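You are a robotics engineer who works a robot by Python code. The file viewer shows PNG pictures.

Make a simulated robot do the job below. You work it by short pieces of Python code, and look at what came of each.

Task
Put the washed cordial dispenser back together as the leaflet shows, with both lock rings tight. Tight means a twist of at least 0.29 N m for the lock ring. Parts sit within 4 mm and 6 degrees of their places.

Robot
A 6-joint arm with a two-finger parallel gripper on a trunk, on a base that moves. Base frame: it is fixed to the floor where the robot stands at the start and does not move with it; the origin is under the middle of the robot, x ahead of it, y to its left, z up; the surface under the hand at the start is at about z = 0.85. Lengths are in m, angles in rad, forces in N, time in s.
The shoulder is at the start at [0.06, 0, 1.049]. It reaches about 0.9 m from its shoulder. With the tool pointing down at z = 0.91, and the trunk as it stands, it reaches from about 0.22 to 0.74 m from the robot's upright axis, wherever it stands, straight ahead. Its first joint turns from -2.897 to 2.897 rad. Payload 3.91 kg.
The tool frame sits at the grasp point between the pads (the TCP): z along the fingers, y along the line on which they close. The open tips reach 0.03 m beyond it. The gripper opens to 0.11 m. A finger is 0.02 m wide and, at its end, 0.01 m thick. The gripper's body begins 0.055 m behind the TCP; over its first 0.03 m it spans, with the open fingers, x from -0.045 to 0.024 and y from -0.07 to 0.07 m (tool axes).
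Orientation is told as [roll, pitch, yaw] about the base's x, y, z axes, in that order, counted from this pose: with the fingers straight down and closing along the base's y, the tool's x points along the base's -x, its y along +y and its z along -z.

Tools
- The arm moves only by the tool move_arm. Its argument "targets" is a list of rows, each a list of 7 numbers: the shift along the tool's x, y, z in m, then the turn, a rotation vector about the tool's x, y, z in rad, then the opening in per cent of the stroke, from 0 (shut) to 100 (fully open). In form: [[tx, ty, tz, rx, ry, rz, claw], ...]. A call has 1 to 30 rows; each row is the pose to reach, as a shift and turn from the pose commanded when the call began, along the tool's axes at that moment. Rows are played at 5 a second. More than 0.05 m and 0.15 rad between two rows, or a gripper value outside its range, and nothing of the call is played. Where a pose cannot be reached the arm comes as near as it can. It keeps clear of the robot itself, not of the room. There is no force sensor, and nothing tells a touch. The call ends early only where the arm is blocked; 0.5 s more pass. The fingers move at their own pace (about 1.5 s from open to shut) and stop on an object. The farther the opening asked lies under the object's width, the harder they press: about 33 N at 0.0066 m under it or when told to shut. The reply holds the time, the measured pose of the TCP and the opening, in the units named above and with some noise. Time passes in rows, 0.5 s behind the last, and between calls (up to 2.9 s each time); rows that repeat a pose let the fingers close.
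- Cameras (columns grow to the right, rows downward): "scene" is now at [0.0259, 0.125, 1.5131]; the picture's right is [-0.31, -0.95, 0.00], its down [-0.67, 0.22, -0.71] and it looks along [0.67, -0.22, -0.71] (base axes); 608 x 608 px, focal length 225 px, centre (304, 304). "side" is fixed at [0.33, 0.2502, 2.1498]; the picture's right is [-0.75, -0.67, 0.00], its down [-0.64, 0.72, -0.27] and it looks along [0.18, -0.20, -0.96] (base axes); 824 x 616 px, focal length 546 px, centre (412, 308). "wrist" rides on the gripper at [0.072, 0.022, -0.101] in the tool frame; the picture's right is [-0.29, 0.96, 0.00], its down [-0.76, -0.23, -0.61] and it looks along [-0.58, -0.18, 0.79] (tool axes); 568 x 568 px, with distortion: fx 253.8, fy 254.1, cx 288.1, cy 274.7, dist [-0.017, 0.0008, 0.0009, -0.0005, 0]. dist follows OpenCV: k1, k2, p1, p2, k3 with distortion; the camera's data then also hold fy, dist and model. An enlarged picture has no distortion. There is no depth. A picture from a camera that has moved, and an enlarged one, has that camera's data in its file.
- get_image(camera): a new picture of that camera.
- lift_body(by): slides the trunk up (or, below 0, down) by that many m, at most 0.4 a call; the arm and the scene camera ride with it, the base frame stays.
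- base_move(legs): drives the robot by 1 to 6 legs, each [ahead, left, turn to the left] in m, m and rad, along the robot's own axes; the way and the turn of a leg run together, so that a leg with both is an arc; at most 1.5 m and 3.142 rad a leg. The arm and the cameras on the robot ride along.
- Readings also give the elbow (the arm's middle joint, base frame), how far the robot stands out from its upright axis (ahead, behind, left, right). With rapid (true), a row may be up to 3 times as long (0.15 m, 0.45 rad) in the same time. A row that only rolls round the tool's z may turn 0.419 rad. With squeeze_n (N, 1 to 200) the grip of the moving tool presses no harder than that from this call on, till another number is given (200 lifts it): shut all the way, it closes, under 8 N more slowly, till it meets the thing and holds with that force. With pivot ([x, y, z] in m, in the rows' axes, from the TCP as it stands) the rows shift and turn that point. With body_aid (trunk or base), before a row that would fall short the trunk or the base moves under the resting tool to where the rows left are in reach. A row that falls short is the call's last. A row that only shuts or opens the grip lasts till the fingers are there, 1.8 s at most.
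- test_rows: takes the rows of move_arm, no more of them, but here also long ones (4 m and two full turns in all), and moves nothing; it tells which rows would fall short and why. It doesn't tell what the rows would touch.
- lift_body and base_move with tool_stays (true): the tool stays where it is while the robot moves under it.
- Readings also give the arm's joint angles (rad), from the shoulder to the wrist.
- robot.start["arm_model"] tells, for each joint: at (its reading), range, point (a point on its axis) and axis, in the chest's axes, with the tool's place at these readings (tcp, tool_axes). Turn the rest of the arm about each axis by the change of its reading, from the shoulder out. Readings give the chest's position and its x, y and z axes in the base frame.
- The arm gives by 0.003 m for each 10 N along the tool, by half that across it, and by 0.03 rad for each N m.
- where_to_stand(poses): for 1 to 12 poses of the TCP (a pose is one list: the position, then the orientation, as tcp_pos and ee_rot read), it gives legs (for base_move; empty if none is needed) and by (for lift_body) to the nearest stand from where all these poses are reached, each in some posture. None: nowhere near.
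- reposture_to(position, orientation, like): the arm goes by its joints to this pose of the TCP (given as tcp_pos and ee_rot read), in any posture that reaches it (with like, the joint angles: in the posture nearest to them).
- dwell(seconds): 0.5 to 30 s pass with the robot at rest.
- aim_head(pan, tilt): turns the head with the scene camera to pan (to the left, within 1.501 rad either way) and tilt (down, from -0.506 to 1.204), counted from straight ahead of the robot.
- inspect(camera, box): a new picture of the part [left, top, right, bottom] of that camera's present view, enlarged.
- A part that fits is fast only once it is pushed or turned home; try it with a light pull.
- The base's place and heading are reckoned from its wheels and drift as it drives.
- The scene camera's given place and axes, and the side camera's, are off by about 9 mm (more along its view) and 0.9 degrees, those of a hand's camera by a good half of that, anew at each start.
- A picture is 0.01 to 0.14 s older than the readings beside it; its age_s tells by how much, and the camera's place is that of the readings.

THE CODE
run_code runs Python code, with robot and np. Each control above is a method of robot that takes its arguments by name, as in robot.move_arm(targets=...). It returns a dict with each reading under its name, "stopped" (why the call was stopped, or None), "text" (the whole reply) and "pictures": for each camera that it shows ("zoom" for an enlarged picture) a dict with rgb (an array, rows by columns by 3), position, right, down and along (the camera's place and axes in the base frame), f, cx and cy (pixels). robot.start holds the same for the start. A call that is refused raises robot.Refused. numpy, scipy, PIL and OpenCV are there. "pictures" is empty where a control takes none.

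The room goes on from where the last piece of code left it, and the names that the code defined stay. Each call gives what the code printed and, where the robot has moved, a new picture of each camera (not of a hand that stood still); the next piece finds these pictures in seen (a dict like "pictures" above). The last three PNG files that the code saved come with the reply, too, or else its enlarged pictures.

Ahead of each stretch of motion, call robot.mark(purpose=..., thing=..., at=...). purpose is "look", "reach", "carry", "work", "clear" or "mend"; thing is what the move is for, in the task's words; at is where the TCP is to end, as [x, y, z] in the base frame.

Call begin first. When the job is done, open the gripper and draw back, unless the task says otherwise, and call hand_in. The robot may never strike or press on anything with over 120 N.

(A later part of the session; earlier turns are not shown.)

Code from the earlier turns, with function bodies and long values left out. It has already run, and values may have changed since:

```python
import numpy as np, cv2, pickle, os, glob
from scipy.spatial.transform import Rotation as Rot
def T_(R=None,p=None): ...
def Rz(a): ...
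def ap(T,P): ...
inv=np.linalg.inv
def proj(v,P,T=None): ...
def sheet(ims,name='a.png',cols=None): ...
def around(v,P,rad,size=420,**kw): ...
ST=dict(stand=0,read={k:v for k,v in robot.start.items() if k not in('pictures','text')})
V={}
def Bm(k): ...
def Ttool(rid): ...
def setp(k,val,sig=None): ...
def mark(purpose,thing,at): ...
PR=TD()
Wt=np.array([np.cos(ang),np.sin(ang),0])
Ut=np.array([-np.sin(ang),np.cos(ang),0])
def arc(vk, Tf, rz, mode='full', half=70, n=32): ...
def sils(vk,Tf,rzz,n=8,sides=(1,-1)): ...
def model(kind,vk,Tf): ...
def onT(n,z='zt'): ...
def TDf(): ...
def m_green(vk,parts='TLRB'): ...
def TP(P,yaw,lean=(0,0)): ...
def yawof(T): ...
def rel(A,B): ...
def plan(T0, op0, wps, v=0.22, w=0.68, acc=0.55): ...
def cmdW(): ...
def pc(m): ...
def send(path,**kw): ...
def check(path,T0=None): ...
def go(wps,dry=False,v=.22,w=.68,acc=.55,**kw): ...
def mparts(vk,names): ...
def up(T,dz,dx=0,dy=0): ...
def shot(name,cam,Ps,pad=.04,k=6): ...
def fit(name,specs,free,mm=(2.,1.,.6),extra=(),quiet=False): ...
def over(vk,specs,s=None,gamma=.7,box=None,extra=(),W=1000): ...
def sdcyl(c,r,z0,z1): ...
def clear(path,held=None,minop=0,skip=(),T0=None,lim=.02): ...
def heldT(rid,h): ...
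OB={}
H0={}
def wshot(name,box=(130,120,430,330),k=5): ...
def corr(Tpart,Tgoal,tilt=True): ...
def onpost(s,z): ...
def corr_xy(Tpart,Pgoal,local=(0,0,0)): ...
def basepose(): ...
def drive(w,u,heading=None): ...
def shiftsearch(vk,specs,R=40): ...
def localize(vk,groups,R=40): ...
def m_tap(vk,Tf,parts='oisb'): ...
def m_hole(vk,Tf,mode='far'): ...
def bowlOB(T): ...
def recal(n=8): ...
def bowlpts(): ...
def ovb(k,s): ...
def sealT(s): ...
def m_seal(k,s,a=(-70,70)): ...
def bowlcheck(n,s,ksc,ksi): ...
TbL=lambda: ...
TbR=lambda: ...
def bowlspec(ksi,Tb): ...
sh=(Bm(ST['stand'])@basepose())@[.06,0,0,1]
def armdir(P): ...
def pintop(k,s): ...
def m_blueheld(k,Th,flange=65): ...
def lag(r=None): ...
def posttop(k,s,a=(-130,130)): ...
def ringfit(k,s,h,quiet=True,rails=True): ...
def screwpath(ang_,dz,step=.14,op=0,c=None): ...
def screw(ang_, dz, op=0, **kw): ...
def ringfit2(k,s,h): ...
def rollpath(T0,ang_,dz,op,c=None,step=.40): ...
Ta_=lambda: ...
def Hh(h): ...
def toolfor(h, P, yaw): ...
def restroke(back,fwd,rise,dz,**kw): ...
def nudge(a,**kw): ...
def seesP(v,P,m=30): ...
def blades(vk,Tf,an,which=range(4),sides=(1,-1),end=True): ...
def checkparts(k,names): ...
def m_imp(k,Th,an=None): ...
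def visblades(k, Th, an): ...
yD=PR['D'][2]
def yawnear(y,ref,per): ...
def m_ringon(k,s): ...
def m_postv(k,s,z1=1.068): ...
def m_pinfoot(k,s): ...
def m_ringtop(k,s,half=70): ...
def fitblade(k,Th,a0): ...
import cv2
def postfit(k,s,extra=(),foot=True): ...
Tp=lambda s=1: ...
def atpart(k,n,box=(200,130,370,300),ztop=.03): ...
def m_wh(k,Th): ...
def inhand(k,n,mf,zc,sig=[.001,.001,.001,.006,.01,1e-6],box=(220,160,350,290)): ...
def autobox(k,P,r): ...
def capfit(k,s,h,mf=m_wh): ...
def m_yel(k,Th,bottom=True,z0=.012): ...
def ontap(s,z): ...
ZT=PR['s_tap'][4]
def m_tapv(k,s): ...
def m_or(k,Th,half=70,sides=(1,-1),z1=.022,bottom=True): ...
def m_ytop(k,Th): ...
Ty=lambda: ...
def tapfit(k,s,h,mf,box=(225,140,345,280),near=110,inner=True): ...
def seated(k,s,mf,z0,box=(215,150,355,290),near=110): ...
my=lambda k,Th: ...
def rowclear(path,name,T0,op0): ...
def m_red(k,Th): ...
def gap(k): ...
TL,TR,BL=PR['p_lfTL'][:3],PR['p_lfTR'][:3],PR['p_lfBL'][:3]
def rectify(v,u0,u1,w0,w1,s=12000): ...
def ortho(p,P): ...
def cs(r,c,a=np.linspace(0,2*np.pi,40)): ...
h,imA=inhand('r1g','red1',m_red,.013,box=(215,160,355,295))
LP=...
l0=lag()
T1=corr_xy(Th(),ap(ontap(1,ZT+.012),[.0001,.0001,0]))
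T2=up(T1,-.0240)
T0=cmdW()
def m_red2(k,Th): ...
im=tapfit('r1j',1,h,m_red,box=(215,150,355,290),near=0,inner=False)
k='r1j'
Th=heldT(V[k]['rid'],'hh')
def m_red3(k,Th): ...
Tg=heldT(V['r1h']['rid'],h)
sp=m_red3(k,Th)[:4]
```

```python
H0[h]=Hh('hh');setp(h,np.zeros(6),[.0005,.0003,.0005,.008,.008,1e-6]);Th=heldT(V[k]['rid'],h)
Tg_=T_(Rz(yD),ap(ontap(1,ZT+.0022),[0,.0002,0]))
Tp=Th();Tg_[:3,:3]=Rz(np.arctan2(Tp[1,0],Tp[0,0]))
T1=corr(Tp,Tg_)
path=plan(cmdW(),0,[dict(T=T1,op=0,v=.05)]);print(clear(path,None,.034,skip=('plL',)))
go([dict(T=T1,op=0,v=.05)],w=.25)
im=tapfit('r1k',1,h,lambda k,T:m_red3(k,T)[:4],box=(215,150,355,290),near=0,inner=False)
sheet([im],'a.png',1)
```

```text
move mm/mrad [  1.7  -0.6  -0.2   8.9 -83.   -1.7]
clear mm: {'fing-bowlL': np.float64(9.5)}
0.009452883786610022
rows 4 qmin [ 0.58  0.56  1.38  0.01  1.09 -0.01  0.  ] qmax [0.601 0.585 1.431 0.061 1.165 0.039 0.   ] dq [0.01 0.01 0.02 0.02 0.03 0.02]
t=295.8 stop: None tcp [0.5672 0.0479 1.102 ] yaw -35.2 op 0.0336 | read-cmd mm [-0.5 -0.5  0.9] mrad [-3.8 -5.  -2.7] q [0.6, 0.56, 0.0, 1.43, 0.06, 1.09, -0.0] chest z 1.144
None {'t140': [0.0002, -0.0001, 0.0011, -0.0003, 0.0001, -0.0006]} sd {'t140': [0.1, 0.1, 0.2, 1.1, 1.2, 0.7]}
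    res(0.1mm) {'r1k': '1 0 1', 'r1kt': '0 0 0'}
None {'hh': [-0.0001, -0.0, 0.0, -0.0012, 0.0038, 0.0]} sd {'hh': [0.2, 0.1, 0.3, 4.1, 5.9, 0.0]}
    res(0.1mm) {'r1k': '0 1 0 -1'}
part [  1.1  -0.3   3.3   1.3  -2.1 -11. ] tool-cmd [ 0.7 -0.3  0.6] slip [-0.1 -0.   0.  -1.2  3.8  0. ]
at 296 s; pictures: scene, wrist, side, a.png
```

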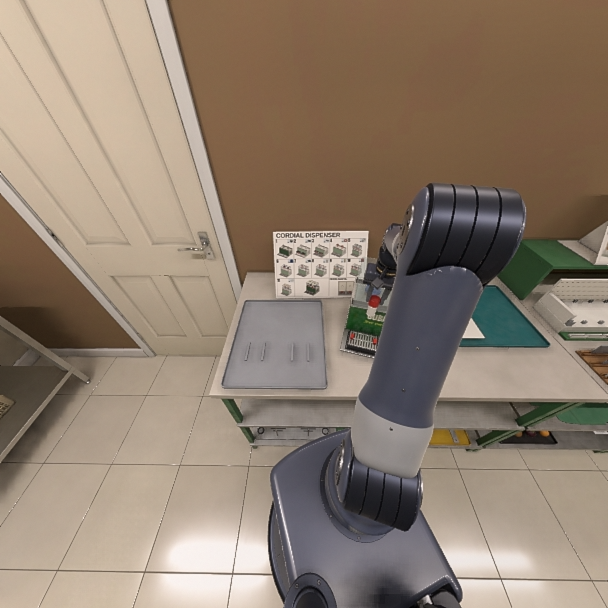

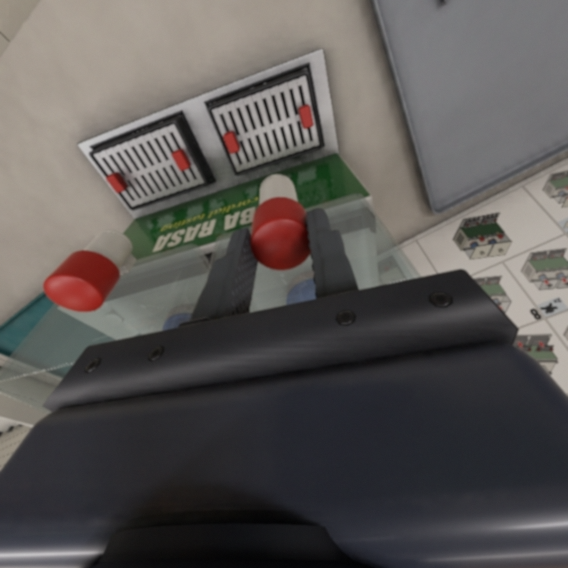

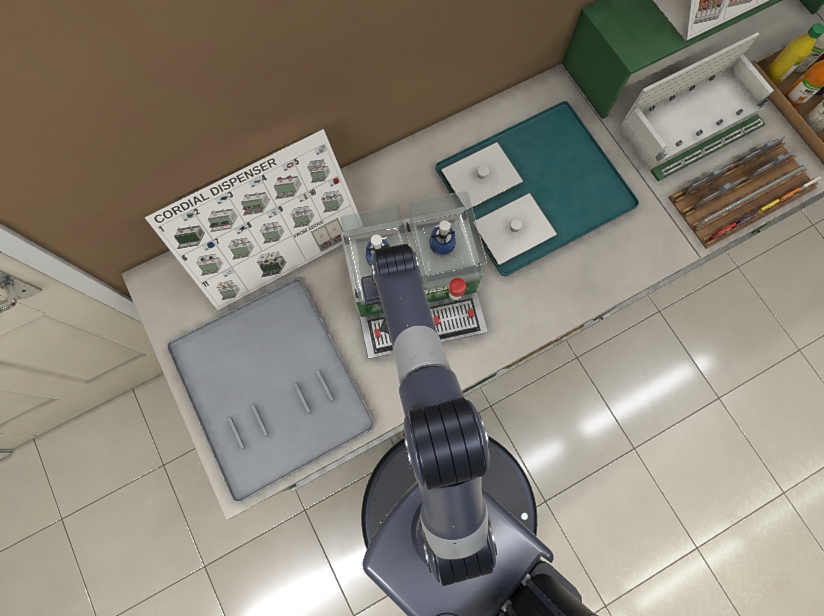

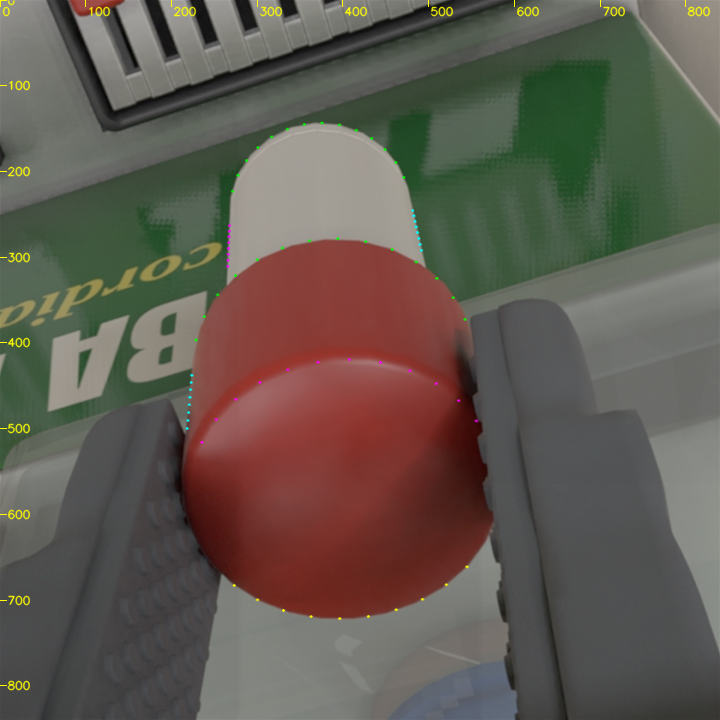

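```python
l0=lag();Th=heldT(V['r1k']['rid'],'hh')
T1=corr_xy(Th(),ap(ontap(1,ZT+.002),[-.0001,.0002,0]))
send([(T1,0),(up(T1,-.002),0),(up(T1,-.0052),0)])
print('lag',l0,lag())
im=tapfit('r1l',1,h,lambda k,T:m_red3(k,T)[:4],box=(215,150,355,290),near=0,inner=False)
sheet([im],'a.png',1)
```

```text
move mm [-0.7  1.1 -1.3]
t=296.6 stop: None tcp [0.5678 0.0505 1.0948] yaw -35.1 op 0.0336 | read-cmd mm [0.7 1.  0.2] mrad [-2.  -2.5 -1.7] q [0.6, 0.56, 0.0, 1.44, 0.06, 1.07, -0.0] chest z 1.144
lag 0.0013142966971368963 0.00040159678503948193
None {'t141': [0.0003, -0.0003, -0.0002, -0.0, -0.0001, 0.0009]} sd {'t141': [0.1, 0.1, 0.3, 1.1, 1.2, 0.8]}
    res(0.1mm) {'r1l': '0 0 0', 'r1lt': '_ 0 0'}
None {'hh': [-0.0, -0.0, 0.0, -0.0012, 0.0024, 0.0]} sd {'hh': [0.2, 0.1, 0.3, 4.1, 5.8, 0.0]}
    res(0.1mm) {'r1l': '0 1 0 -1'}
part [ -0.4   0.5  -3.3  -0.3  -1.6 -11.4] tool-cmd [0.7 0.2 0.5] slip [-0.  -0.   0.  -1.2  2.4  0. ]
at 297 s; pictures: scene, wrist, side, a.png
```

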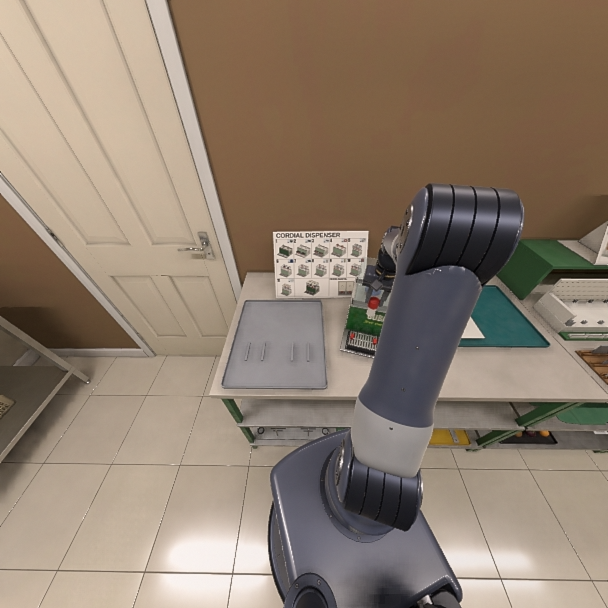

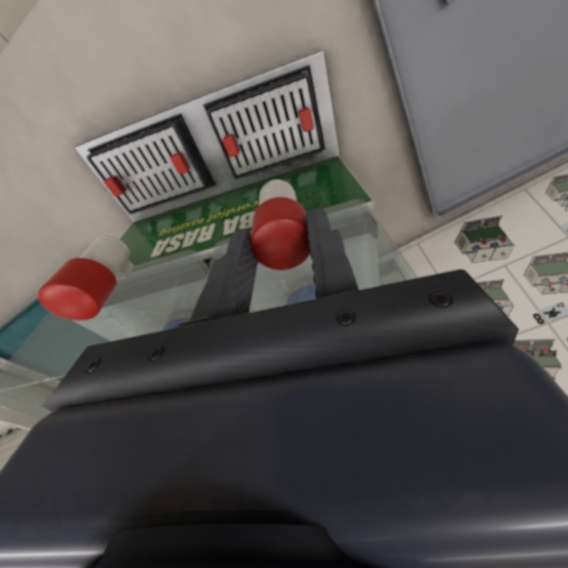

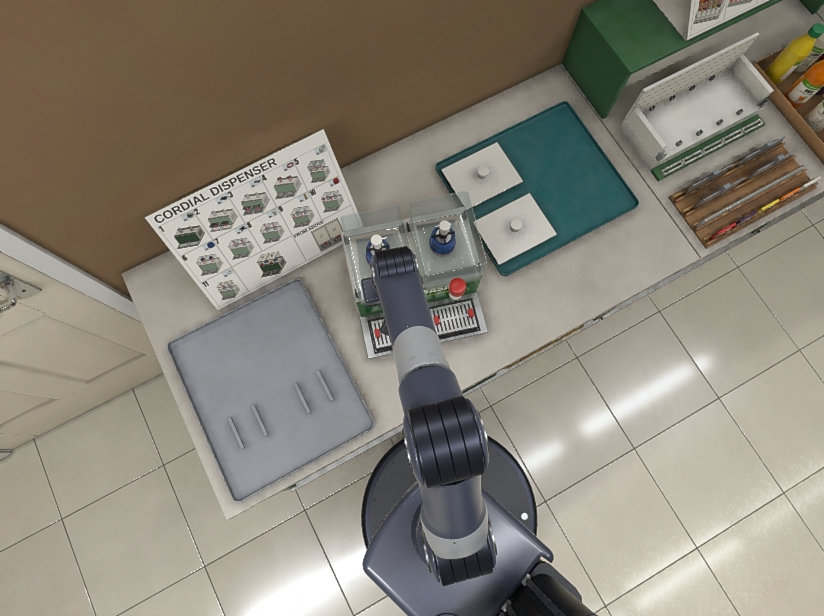

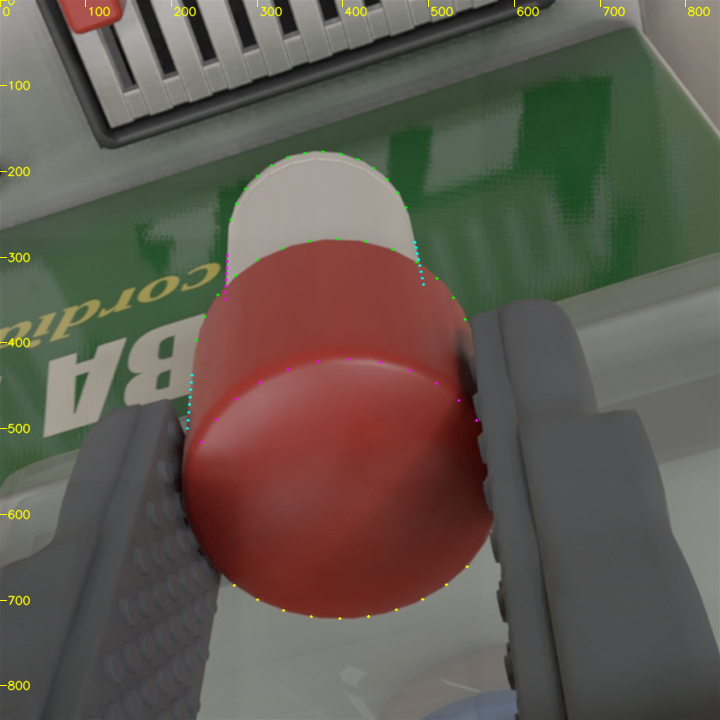

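```python
mark('work','red cap (left tap)',up(cmdW(),-.005)[:3,3])
go([dict(T=up(cmdW(),-.0085),op=0,v=.03)])
print('lag',lag())
im=tapfit('r1m',1,h,lambda k,T:m_red3(k,T)[:4],box=(215,150,355,290),near=0,inner=False)
sheet([im],'a.png',1)
```

```text
rows 2 qmin [ 0.6   0.57  1.45  0.06  1.05 -0.01  0.  ] qmax [ 0.6    0.575  1.455  0.062  1.059 -0.008  0.   ] dq [0.   0.01 0.01 0.   0.01 0.  ]
t=297.2 stop: None tcp [0.5672 0.0484 1.091 ] yaw -35.1 op 0.0336 | read-cmd mm [ 0.1 -1.1  4.9] mrad [-8.6 -1.4 -1.1] q [0.6, 0.57, 0.0, 1.45, 0.05, 1.06, 0.0] chest z 1.145
lag 0.005403445930176387
None {'t142': [0.0006, 0.0002, 0.001, -0.0004, 0.0001, 0.0002]} sd {'t142': [0.1, 0.1, 0.2, 1.1, 1.2, 0.7]}
    res(0.1mm) {'r1m': '0 0 0', 'r1mt': '_ 0 0'}
None {'hh': [-0.0, 0.0, -0.0, -0.0011, 0.0045, 0.0]} sd {'hh': [0.2, 0.1, 0.3, 4.1, 5.8, 0.0]}
    res(0.1mm) {'r1m': '0 0 0 -1'}
part [ -0.4   0.   -7.7  -6.2  -3.6 -11.9] tool-cmd [0.4 0.1 4.7] slip [-0.   0.  -0.  -1.1  4.5  0. ]
at 297 s; pictures: scene, wrist, side, a.png
```

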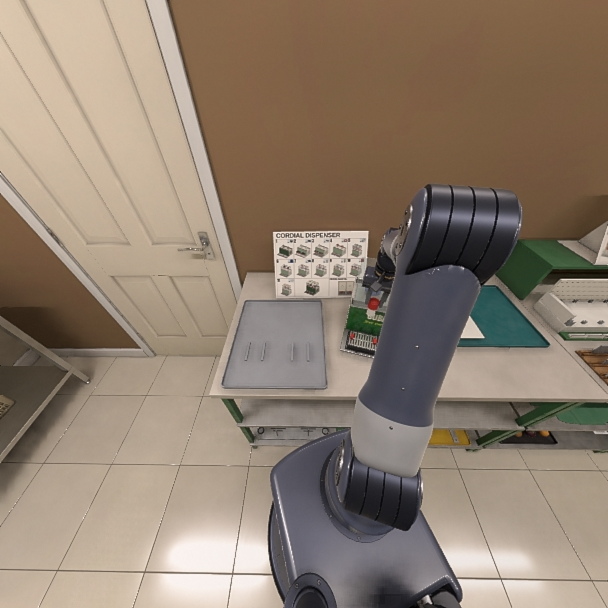

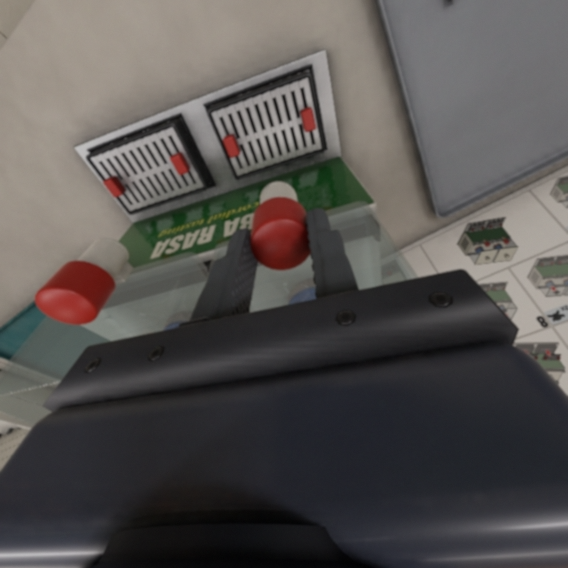

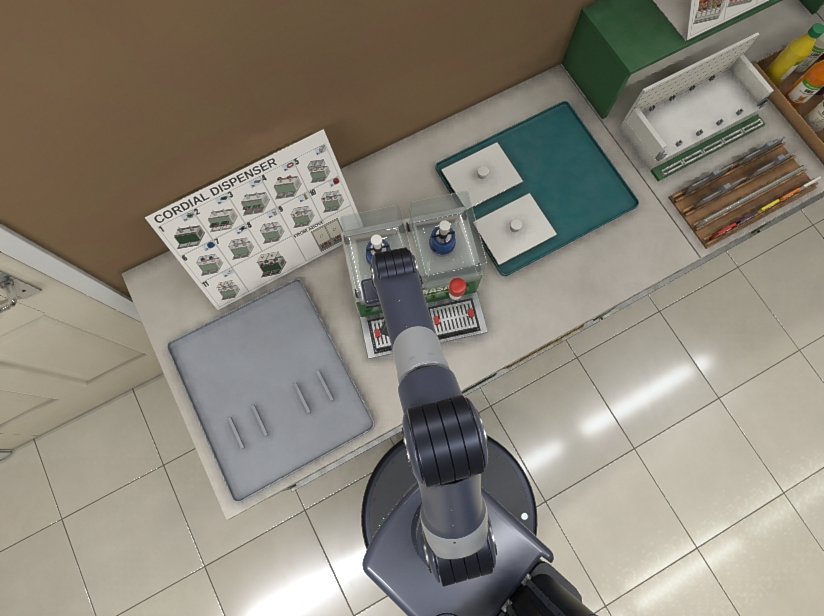

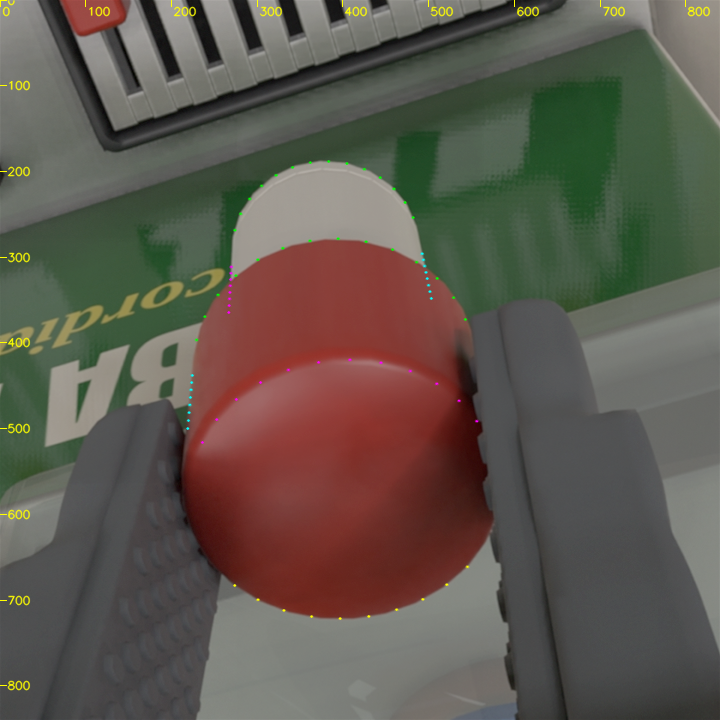

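```python
print(PR['lid1'],PR['lid2'],PR['zl'],PR['s_lid'])
res=[]
for n in('lid1','lid2'):
    Pf=np.r_[PR[n][:2],.87]
    for k_,v in V.items():
        uv=proj(v,Pf);H_,W_=v['rgb'].shape[:2];pc_=inv(v['Tn'])@np.r_[Pf,1]
        if pc_[2]>0 and 20<uv[0]<W_-20 and 20<uv[1]<H_-20:
            d=v['Tn'][:3,3]-Pf;res.append((n,k_,int(v['f']*.01/np.linalg.norm(d)),int(np.degrees(np.arctan2(d[2],np.hypot(*d[:2]))))))
print(res)
sheet([over('sc_l',mparts('sc_l',['lid1','lid2']),W=950),over('sd_l',mparts('sd_l',['lid1','lid2']),W=950)],'a.png',2)
```

```text
[ 0.6687 -0.4012 -1.9059] [ 0.5099 -0.343  -1.9065] [0.8694] [0.1713 0.1315 0.0017]
[('lid1', 'side0', 22, 60), ('lid1', 'scene0', 12, 37), ('lid1', 'wrist0', 15, 40), ('lid1', 'wrist1', 13, 35), ('lid1', 'scene7', 10, 34), ('lid1', 'scene24', 12, 43), ('lid1', 'side32', 22, 60), ('lid1', 'scene34', 10, 36), ('lid1', 'sc_b2', 10, 36), ('lid1', 'sc_l', 10, 36), ('lid1', 'sd_l', 22, 60), ('lid2', 'side0', 23, 64), ('lid2', 'scene0', 14, 43), ('lid2', 'wrist0', 18, 51), ('lid2', 'wrist1', 15, 39), ('lid2', 'w21', 24, 38), ('lid2', 'w24', 22, 55), ('lid2', 'scene24', 14, 50), ('lid2', 'w25b', 24, 51), ('lid2', 'scene34', 11, 40), ('lid2', 'w40', 21, 57), ('lid2', 'b2z', 30, 46), ('lid2', 'i2h', 27, 51), ('lid2', 'i2i', 33, 50), ('lid2', 'i2j', 29, 48), ('lid2', 'i2k', 28, 48), ('lid2', 'w2h', 26, 52), ('lid2', 'w2i', 27, 51), ('lid2', 'w2j', 27, 51), ('lid2', 'w2k', 27, 51), ('lid2', 'w2l', 27, 51), ('lid2', 'y1it', 26, 38), ('lid2', 'y1jt', 27, 35), ('lid2', 'sc_l', 11, 40), ('lid2', 'sd_l', 23, 64), ('lid2', 'r1ht', 26, 37), ('lid2', 'r1it', 27, 36), ('lid2', 'r1jt', 27, 36), ('lid2', 'r1kt', 27, 36), ('lid2', 'r1lt', 27, 35), ('lid2', 'r1mt', 27, 35)]
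at 297 s; pictures: a.png
```

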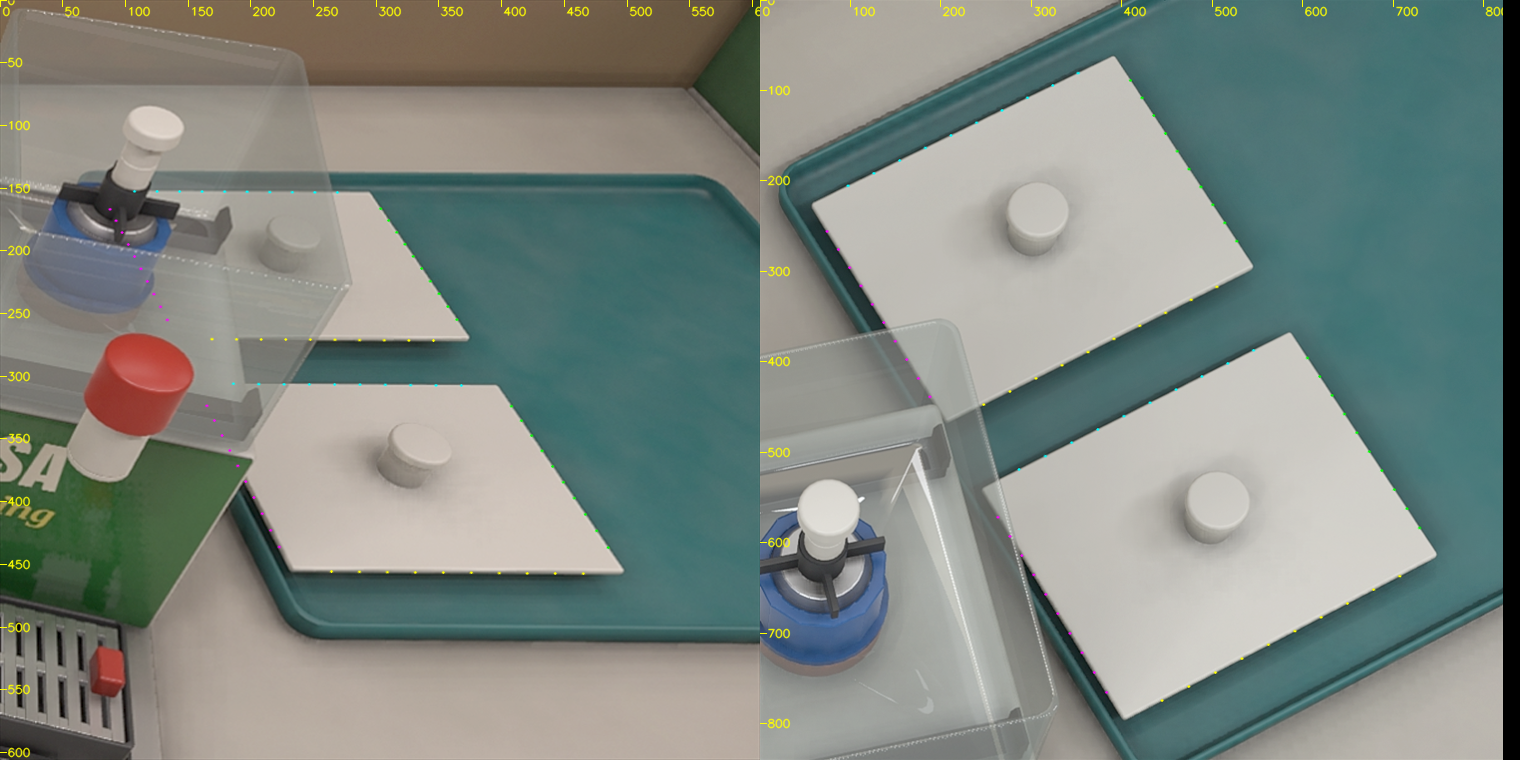

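```python
acc=[]
for i in range(4):
    shot('sd_lf2','side',np.array([TL+a*(TR-TL)+b*(BL-TL) for a in(.02,.22) for b in(.7,.99)]),.003)
    acc.append(rectify(V['sd_lf2'],.02,.22,.70,.99,s=9000).astype(float))
im11=np.mean(acc,0).astype(np.uint8)
setp('s_kn',[.014,.025,.012,.018],[.002,.005,.002,.005])
def m_knob(k,Tf,stem=True):
    S=lambda:PR['s_kn'];o=[arc(k,Tf,lambda:(S()[0],S()[1]),'far',80),arc(k,Tf,lambda:(S()[0]-.0003,S()[1]),'near',60)]
    if stem: o+=[arc(k,Tf,lambda:(S()[2],0),'near',60)]
    return o
ims=[]
for k_,n in[('scene24','lid2'),('sd_l','lid2'),('sc_l','lid2'),('wrist0','lid2'),('w21','lid2'),('scene24','lid1')]:
    ims.append(around(V[k_],np.r_[PR[n][:2],.88],.03,size=390,curves=[s_[1]() for s_ in m_knob(k_,onT(n,'zl'))]))
e1=around(V['scene24'],ap(onT('lid2','zl')(),[.085,-.065,0]),.04,size=390,gamma=.5);e2=around(V['wrist0'],ap(onT('lid2','zl')(),[.085,-.065,0]),.04,size=390,gamma=.5)
sheet(ims+[e1,e2],'b.png',4)
a=cv2.imread('b.png')[:,:,::-1];H_=max(a.shape[0],im11.shape[0]);sheet([im11],'c.png',1)
```

```text
at 297 s; pictures: b.png, c.png
```

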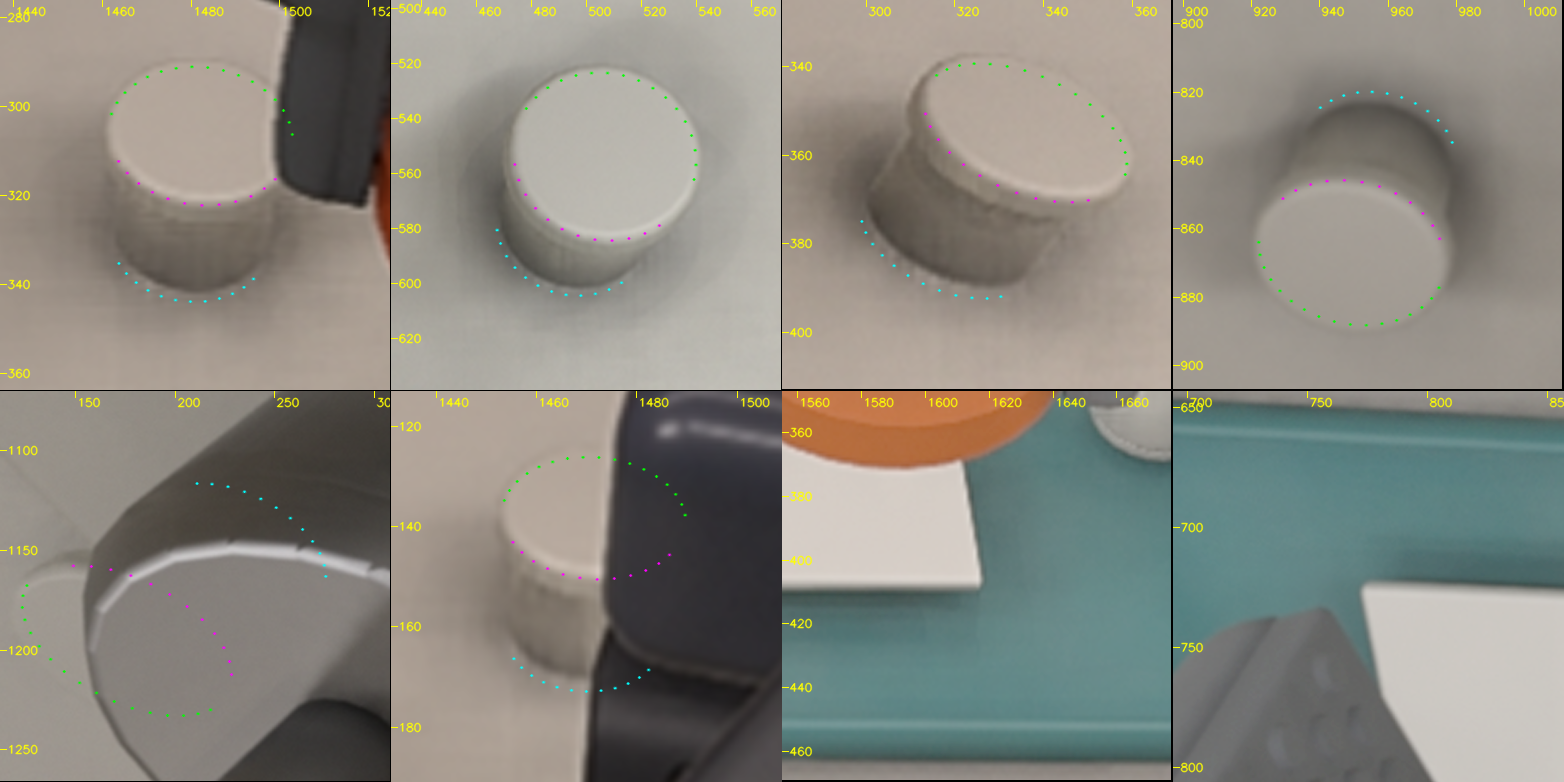

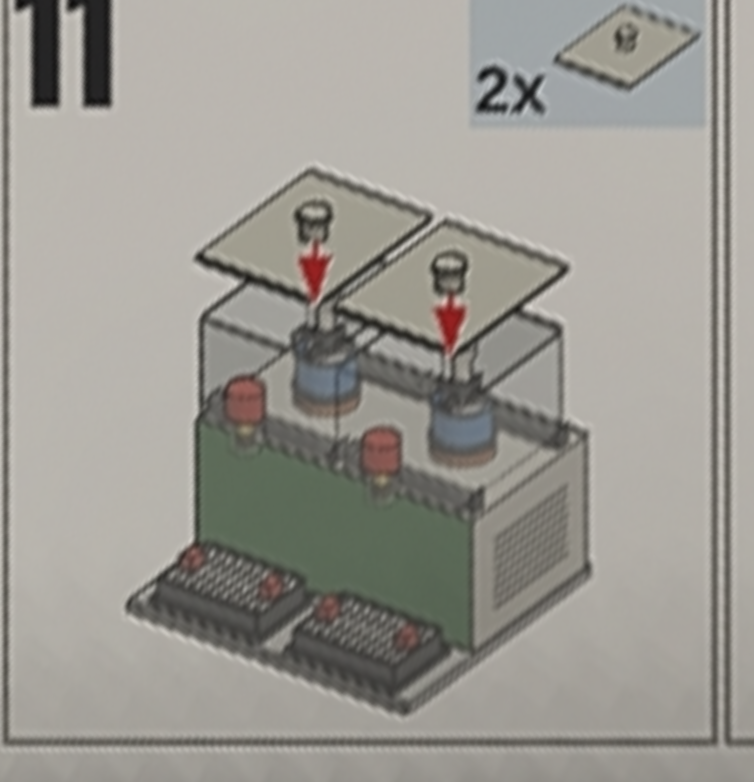

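View /workdir/runs/start0/b.png

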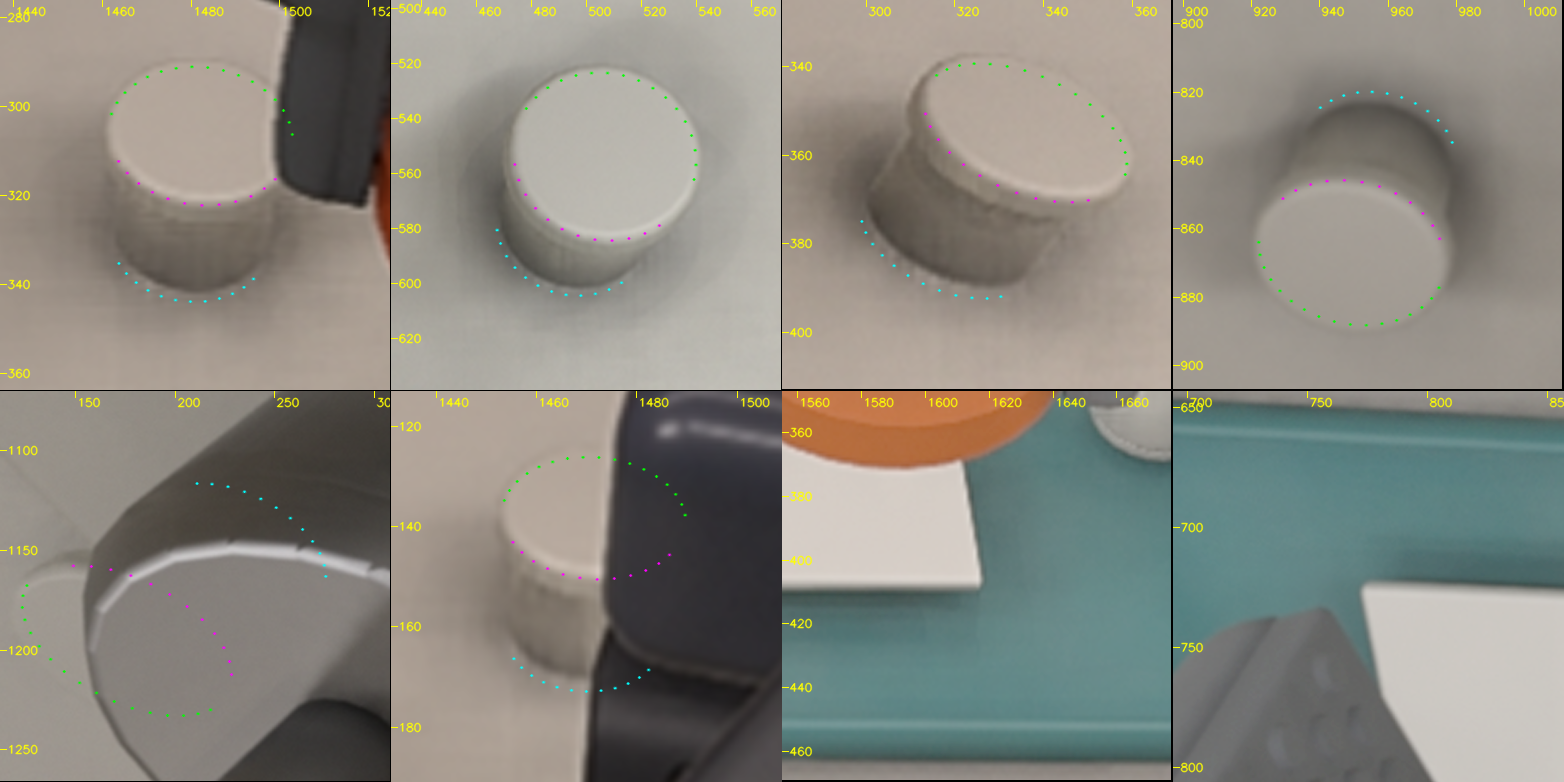

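```python
import dis,io,contextlib
def brief(f):
    s=io.StringIO()
    with contextlib.redirect_stdout(s):
        out=[]
        for ins in dis.get_instructions(f):
            if ins.opname.startswith(('LOAD_','STORE_','BINARY_OP','CALL','KW_')) and ins.argrepr: out.append(('>' if ins.opname.startswith('STORE') else '')+ins.argrepr.replace('NULL + ','').replace('NULL|self + ','.'))
    print(f.__name__,' '.join(out)[:2500]);print()
for f_ in(drive,localize,TP,basepose,check): brief(f_)
print(Wt,Ut,sh,PR['B3'])
```

```text
drive basepose + NULL >C Bm + NULL ST 'stand' C @ >Cw np arctan2 + NULL|self Cw (1, 0) Cw (0, 0) >h0 Rz + NULL h0 Wt w * Ut u * + Cw None 3 3 (1, 1, 0) * - @ >d print + NULL 'from w,u' Cw None 3 3 Wt @ Cw None 3 3 Ut @ 'leg' d robot base_move + NULL|self float + NULL d 0 float + NULL d 1 0.0 ('legs',) >r print + NULL r 'text' after + NULL r, C r

localize >bl 'B%d' ST 'stand' % >B groups >g np vstack + NULL|self g s >s, s 1 >s mean + NULL|self 0 >c shiftsearch + NULL vk, g R >d, bl append + NULL|self ptblock + NULL c <code object <lambda> at 0x7fa2655c7500, file "<string>", line 15> vk proj + NULL V vk c d + 1.5 print + NULL d ' ' ('end',) solve + NULL bl, B 15 ('it',) print + NULL PR B fit + NULL vk sum + NULL groups B 's%d' V vk 'rid' % (3, 1.8, 1.2) ('mm',) >s

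TP Rz + NULL yaw R0 @ Rot from_rotvec + NULL|self lean 0 lean 1 0 as_matrix + NULL|self @ >R T_ + NULL R, P

basepose RD x >x, x 'stand' ST 'stand' x >x -12 None >rs np mean + NULL|self rs x >x, x 'chest position' >x 0 >p np mean + NULL|self rs x >x np arctan2 + NULL|self x 'chest axes' 0 1 x 'chest axes' 0 0 >x >a T_ + NULL Rz + NULL a p >x >x >x

check T0 cmdW + NULL T0 >T0 ST 'read' >r np array + NULL|self r 'joint angles' JI >q Bm + NULL ST 'stand' chestT + NULL r @ >C >Q path >T, o ik + NULL inv + NULL C T @ q >q, e Q append + NULL|self np r_ q, e np array + NULL|self Q >Q print + NULL 'rows' len + NULL path 'qmin' np round + NULL|self Q min + NULL|self 0 2 'qmax' np round + NULL|self Q max + NULL|self 0 3 'dq' len + NULL Q 1 np round + NULL|self np abs + NULL|self np diff + NULL|self Q None None None 6 0 ('axis',) max + NULL|self 0 2 '' np array + NULL|self AM 'range' JI >lim Q None None 6 max + NULL|self 0.0005 np all + NULL|self Q None None None 6 lim None None 0 0.01 + np all + NULL|self Q None None None 6 lim None None 1 0.01 -

[ 0.9446 -0.3283  0.    ] [0.3283 0.9446 0.    ] [0.1676 0.3051 1.1428 1.    ] [-0.0035 -0.0052  0.0133]
at 297 s; pictures: none, as the robot has not moved
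```

```python
Cw=Bm(ST['stand'])@basepose();offs=sh[:3]-Cw[:3,3];print(np.round(Cw[:3,3]@Wt,4),np.round(Cw[:3,3]@Ut,4),np.round(offs,4))
zl=PR['zl'][0];ZK=.0385   # TCP above the lid's underside
xc=(PR['s_bowl'][0]+PR['s_bowl'][1])/2
def onbowl(s,z=0): return T_(Rz(yD),ap((TbL if s>0 else TbR)(),[xc,0,0])*[1,1,0]+[0,0,1.1156+z])
print(onbowl(1)[:3,3],onbowl(-1)[:3,3])
def stretch(T,S): return np.linalg.norm(ap(T,[0,0,-.205])-S)
def leaned(P,yaw,lean): return TP(P,yaw)@T_(Rot.from_rotvec([0,lean,0]).as_matrix())
print(ap(leaned([0,0,0],0,-.2),[0,0,.1]))
for u in(-.06,-.08,-.10,-.12,-.14):
    S=Wt*.003+Ut*u+offs+[0,0,Cw[2,3]];o=[]
    for n,s,lean in(('lid2',1,0),('lid1',-1,-np.radians(11))):
        P=np.r_[PR[n][:2],zl+ZK];yaw=np.arctan2(*(P-S)[1::-1]);G=leaned(P,yaw,lean)
        Tl=T_(Rz(PR[n][2]),np.r_[PR[n][:2],zl]);Pl=onbowl(s)@inv(Tl)@G
        o+=[stretch(G,S),stretch(up(G,.06),S),stretch(Pl,S),stretch(up(Pl,.03),S),np.degrees(yaw)/1000,np.degrees(yawof(Pl))/1000]
    print(u,np.round(o,3))
```

```text
0.0009 0.3235 [ 0.0605 -0.0002 -0.0012]
[ 0.6553 -0.0094  1.1156] [ 0.5719 -0.1285  1.1156]
[ 0.0199  0.     -0.098 ]
-0.06 [ 0.547  0.547  0.651  0.661 -0.031  0.043  0.675  0.675  0.553  0.565 -0.029  0.045]
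-0.08 [ 0.543  0.544  0.658  0.669 -0.029  0.045  0.672  0.671  0.557  0.569 -0.027  0.047]
-0.1 [ 0.54   0.54   0.667  0.677 -0.027  0.047  0.669  0.669  0.561  0.573 -0.026  0.049]
-0.12 [ 0.538  0.538  0.676  0.686 -0.025  0.049  0.667  0.667  0.566  0.578 -0.024  0.05 ]
-0.14 [ 0.536  0.536  0.685  0.695 -0.023  0.051  0.666  0.666  0.572  0.584 -0.022  0.052]
at 297 s; pictures: none, as the robot has not moved
```

```python
Tc=cmdW();opL=pc(.050)
Ta=TP(Tc[:3,3]*[1,1,0]+[-.002,.002,1.18],np.radians(-31))
mark('clear','red cap (left tap)',Ta[:3,3])
send([(up(Tc,.004),0),(up(Tc,.004),opL)],squeeze_n=200)
imA=seated('r1n',1,m_red,ZT-.008,near=0)
OB['redL']=sdcyl(ontap(1,0)[:3,3],.0172,1.047,1.074)
Tc=cmdW()
wps=[dict(T=up(Tc,.03),op=opL,r=.01),dict(T=Ta,op=opL)]
path=plan(Tc,opL,wps);d=clear(path,None,0);assert d>.004
go(wps)
Pe=Ta[:3,3]+Ut*(-.08-.3235)
mark('reach','lid',Pe)
drive(.003,-.08)
print(ST['stand'],np.round(cmdW()[:3,3],4))
sheet([imA],'a.png',1)
```

```text
t=298.1 stop: None tcp [0.5681 0.048  1.0911] yaw -35.2 op 0.0493 | read-cmd mm [ 1.  -1.5  1. ] mrad [ 0.2 -2.9 -2.6] q [0.6, 0.57, 0.0, 1.44, 0.06, 1.06, -0.0] chest z 1.144
None {'t143': [0.0012, 0.0001, 0.0008, -0.0, 0.0003, 0.0]} sd {'t143': [0.2, 0.1, 0.6, 1.2, 1.2, 1.2]}
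    res(0.1mm) {'r1n': '1 -1 1'}
None {'pz': [-0.0003, 0.0001, 0.0383]} sd {'pz': [0.2, 0.1, 0.3]}
    res(0.1mm) {'r1n': '0 -1'}
z below tap top mm -7.3
clear mm: {'fing-redL': np.float64(7.3), 'fing-bowlL': np.float64(10.7), 'fing-plL': np.float64(16.8)}
rows 5 qmin [ 0.58  0.5   1.27  0.    1.08 -0.03  0.  ] qmax [ 0.6    0.559  1.441  0.061  1.378 -0.003  0.   ] dq [0.01 0.03 0.07 0.03 0.13 0.01]
t=299.6 stop: None tcp [0.5658 0.0503 1.1796] yaw -31.1 op 0.0493 | read-cmd mm [ 0.7 -1.1 -0.4] mrad [-4.2 -6.8 -1.6] q [0.57, 0.5, 0.0, 1.26, -0.0, 1.38, -0.02] chest z 1.144
from w,u 0.0011629034326124561 0.3235543871460684 leg [-0.1336 -0.3808  0.    ]
time_s: 302.1
tcp_pos: [0.4315, -0.342, 1.1794]
ee_rot: [-0.002, -0.004, -0.555]
opening: 0.0493
joint angles: [0.572, 0.496, 0.0, 1.264, 0.0, 1.375, -0.024]
elbow: [0.1573, -0.1637, 1.4769]
trunk travel left (down, up): [-0.583, 0.007]
robot x, y, heading: [-0.0276, -0.0872, -0.006]
stands out: [0.511, 0.296, 0.296, 0.316]
chest position: [-0.024, -0.0829, 1.1452]
chest axes: [[1.0, -0.0052, -0.0007], [0.0052, 1.0, -0.0002], [0.0007, 0.0002, 1.0]]
head pan, tilt: [-0.316, 0.785]
t=302.1 stop: None tcp [ 0.4325 -0.3415  1.1794] yaw -31.0 op 0.0493 | read-cmd mm [ 1.   0.5 -0.6] mrad [-3.8 -2.3 -1.3] q [0.57, 0.5, 0.0, 1.26, 0.0, 1.38, -0.02] chest z 1.145
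4 [ 0.4315 -0.3419  1.18  ]
at 302 s; pictures: scene, wrist, side, a.png
```

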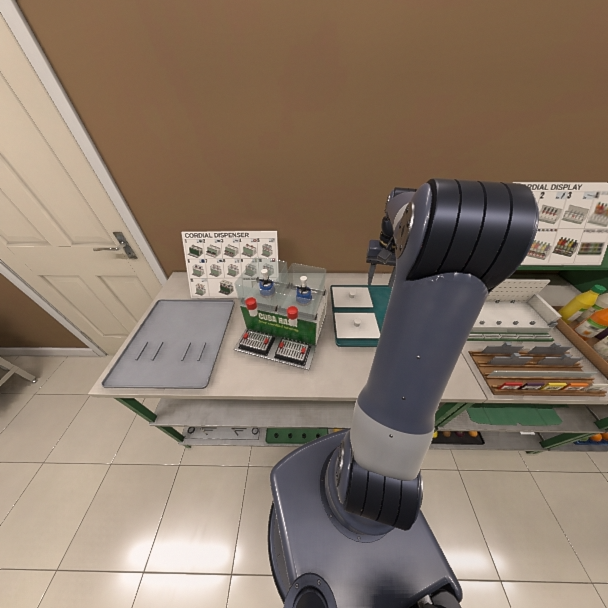

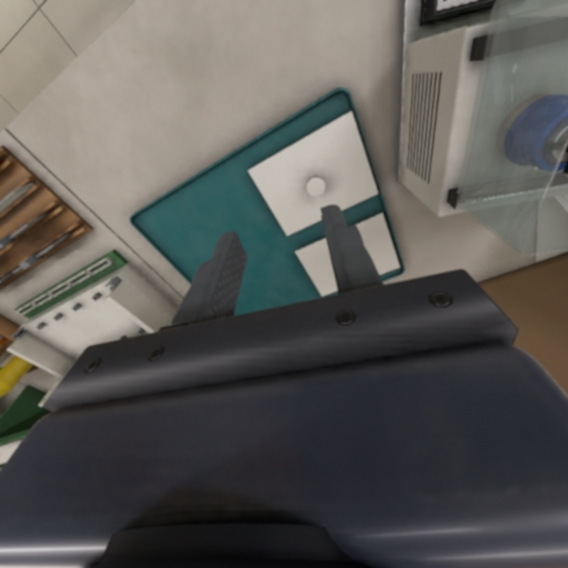

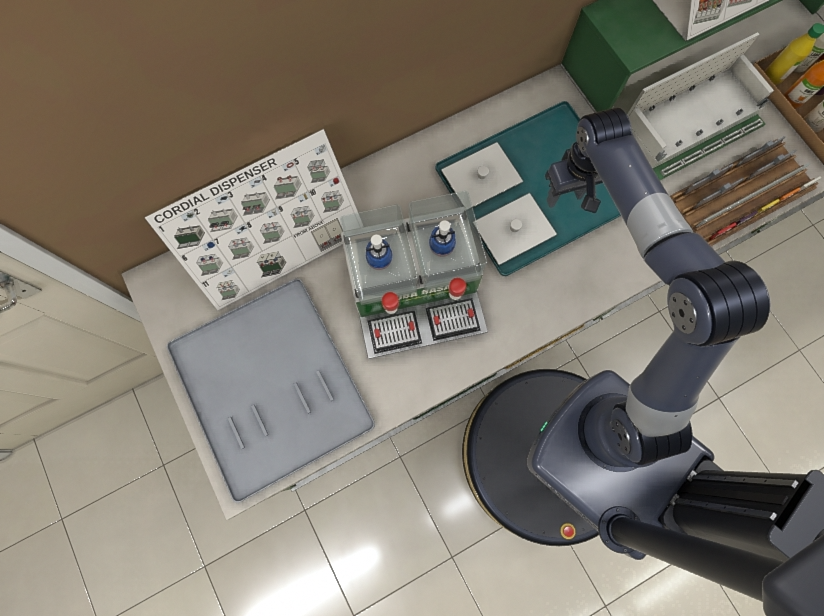

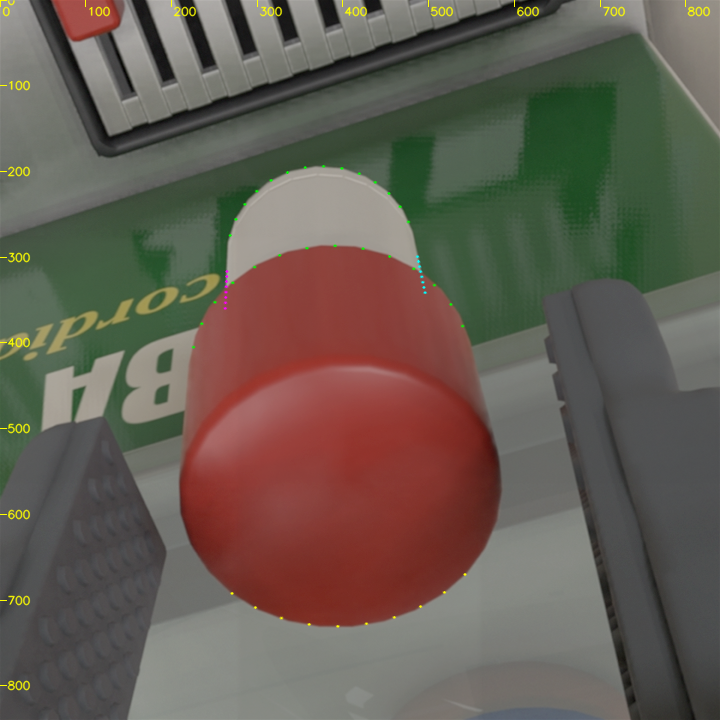

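```python
Ps=np.vstack([LP,[ap(TDf(),[x,y,z]) for x in(-.2,.09) for y in(-.16,.16) for z in(.86,1.12)]])
shot('scene40','scene',Ps,.02);k='scene40'
Tred=lambda s:(lambda:ontap(s,ZT-.0079));Tcap=lambda s:(lambda:onpost(s,1.0733))
groups=[mparts(k,['lid1']),mparts(k,['lid2']),model('red',k,Tred(1)),model('red',k,Tred(-1)),model('wh',k,Tcap(1)),model('wh',k,Tcap(-1)),m_green(k)]
localize(k,groups,60)
sheet([over(k,sum(groups,[]),W=1400)],'a.png',1)
```

```text
[14.  0.] [15.  0.] [18. -1.] [18. -1.] [17. -1.] [17. -1.] [16. -1.] [-0.0013  0.0026  0.0164]
Traceback (most recent call last):
  File "code186", line 5, in <module>
    localize(k,groups,60)
    ~~~~~~~~^^^^^^^^^^^^^
IndexError: only integers, slices (`:`), ellipsis (`...`), numpy.newaxis (`None`) and integer or boolean arrays are valid indices
at 302 s; pictures: 1109_zoom.png, 1110_zoom.png, 1111_zoom.png
```

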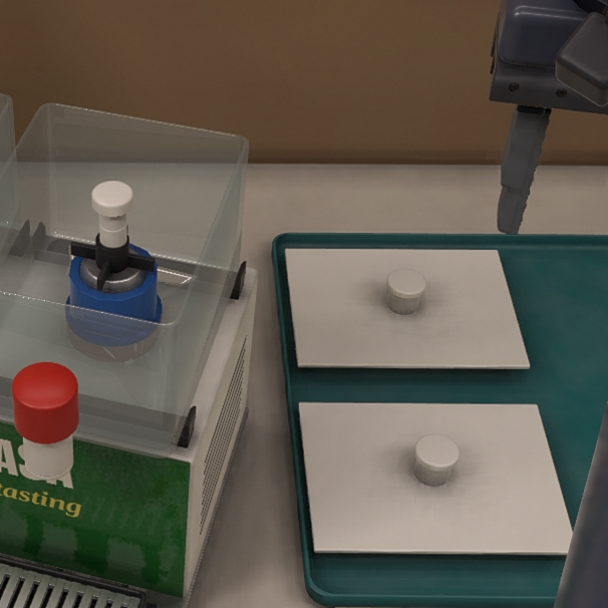

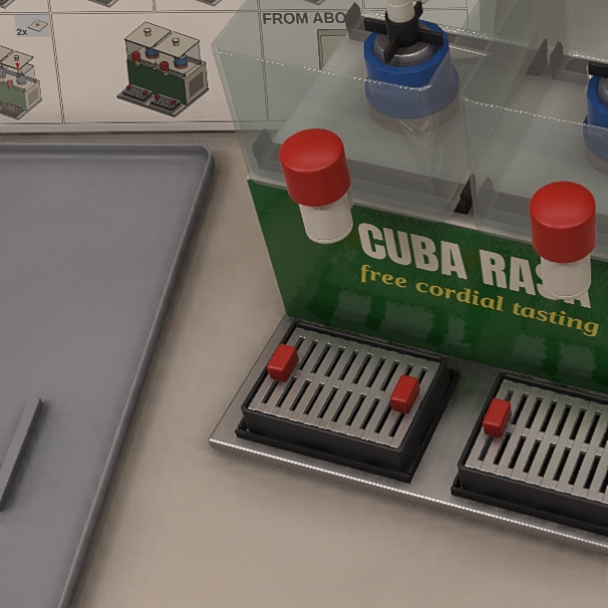

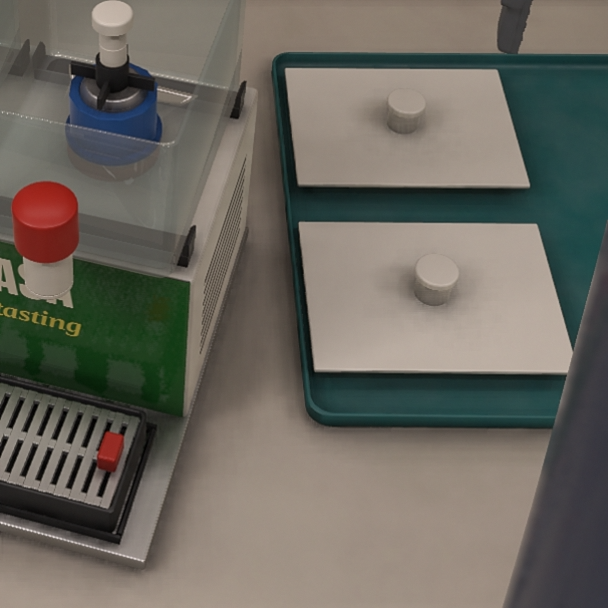

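```python
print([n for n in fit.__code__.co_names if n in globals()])
LBL=BL.copy();BL={}
def rectify(v,u0,u1,w0,w1,s=12000):
    eu=TR-TL;ew=LBL-TL;W_=int((u1-u0)*np.linalg.norm(eu)*s);H_=int((w1-w0)*np.linalg.norm(ew)*s)
    U,Wv=np.meshgrid(np.linspace(u0,u1,W_),np.linspace(w0,w1,H_));P=TL+U[...,None]*eu+Wv[...,None]*ew
    uv=proj(v,P.reshape(-1,3)).reshape(H_,W_,2).astype(np.float32)
    return cv2.remap(v['rgb'],uv[...,0],uv[...,1],cv2.INTER_CUBIC)
rid=V[k]['rid']
wshot('w41',(230,20,568,290),3)
sw=mparts('w41',['lid2'])+m_ringon('w41',-1)
print(shiftsearch('w41',sw,15))
PR['s_kn'][:]=[.0146,.0240,.012,.018]
Tlt=lambda n:(lambda:up(onT(n,'zl')(),.0017))
fit(None,sum(groups,[])+sw,['B4','s%d'%rid,'t%d'%rid],mm=(2,1.2,.8))
fit(None,m_knob(k,Tlt('lid1'))+m_knob(k,Tlt('lid2'))+m_knob('sd_l',Tlt('lid1'))+m_knob('sd_l',Tlt('lid2'))+m_knob('w41',Tlt('lid2')),['s_kn'],mm=(1.,.7))
sheet([over(k,sum(groups,[])+m_knob(k,Tlt('lid1'))+m_knob(k,Tlt('lid2')),W=1000),over('w41',sw+m_knob('w41',Tlt('lid2')),W=950)],'a.png',2)
print(np.round(cmdW()[:3,3],4),np.round(Ttool(rid)[:3,3],4))
```

```text
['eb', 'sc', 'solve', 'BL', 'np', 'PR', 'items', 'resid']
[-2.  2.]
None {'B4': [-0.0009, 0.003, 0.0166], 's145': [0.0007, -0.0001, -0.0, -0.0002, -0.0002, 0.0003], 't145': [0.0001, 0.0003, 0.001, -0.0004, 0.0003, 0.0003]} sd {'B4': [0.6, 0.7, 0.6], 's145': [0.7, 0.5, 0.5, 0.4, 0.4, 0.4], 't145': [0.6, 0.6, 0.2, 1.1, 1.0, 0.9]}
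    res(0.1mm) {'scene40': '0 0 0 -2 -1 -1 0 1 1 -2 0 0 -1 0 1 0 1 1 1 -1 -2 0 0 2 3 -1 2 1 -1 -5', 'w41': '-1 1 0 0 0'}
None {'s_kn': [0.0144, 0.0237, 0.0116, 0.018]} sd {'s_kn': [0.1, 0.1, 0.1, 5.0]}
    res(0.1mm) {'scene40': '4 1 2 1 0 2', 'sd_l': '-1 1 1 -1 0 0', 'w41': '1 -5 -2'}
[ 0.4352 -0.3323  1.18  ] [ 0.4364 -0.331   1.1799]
at 302 s; pictures: a.png
```

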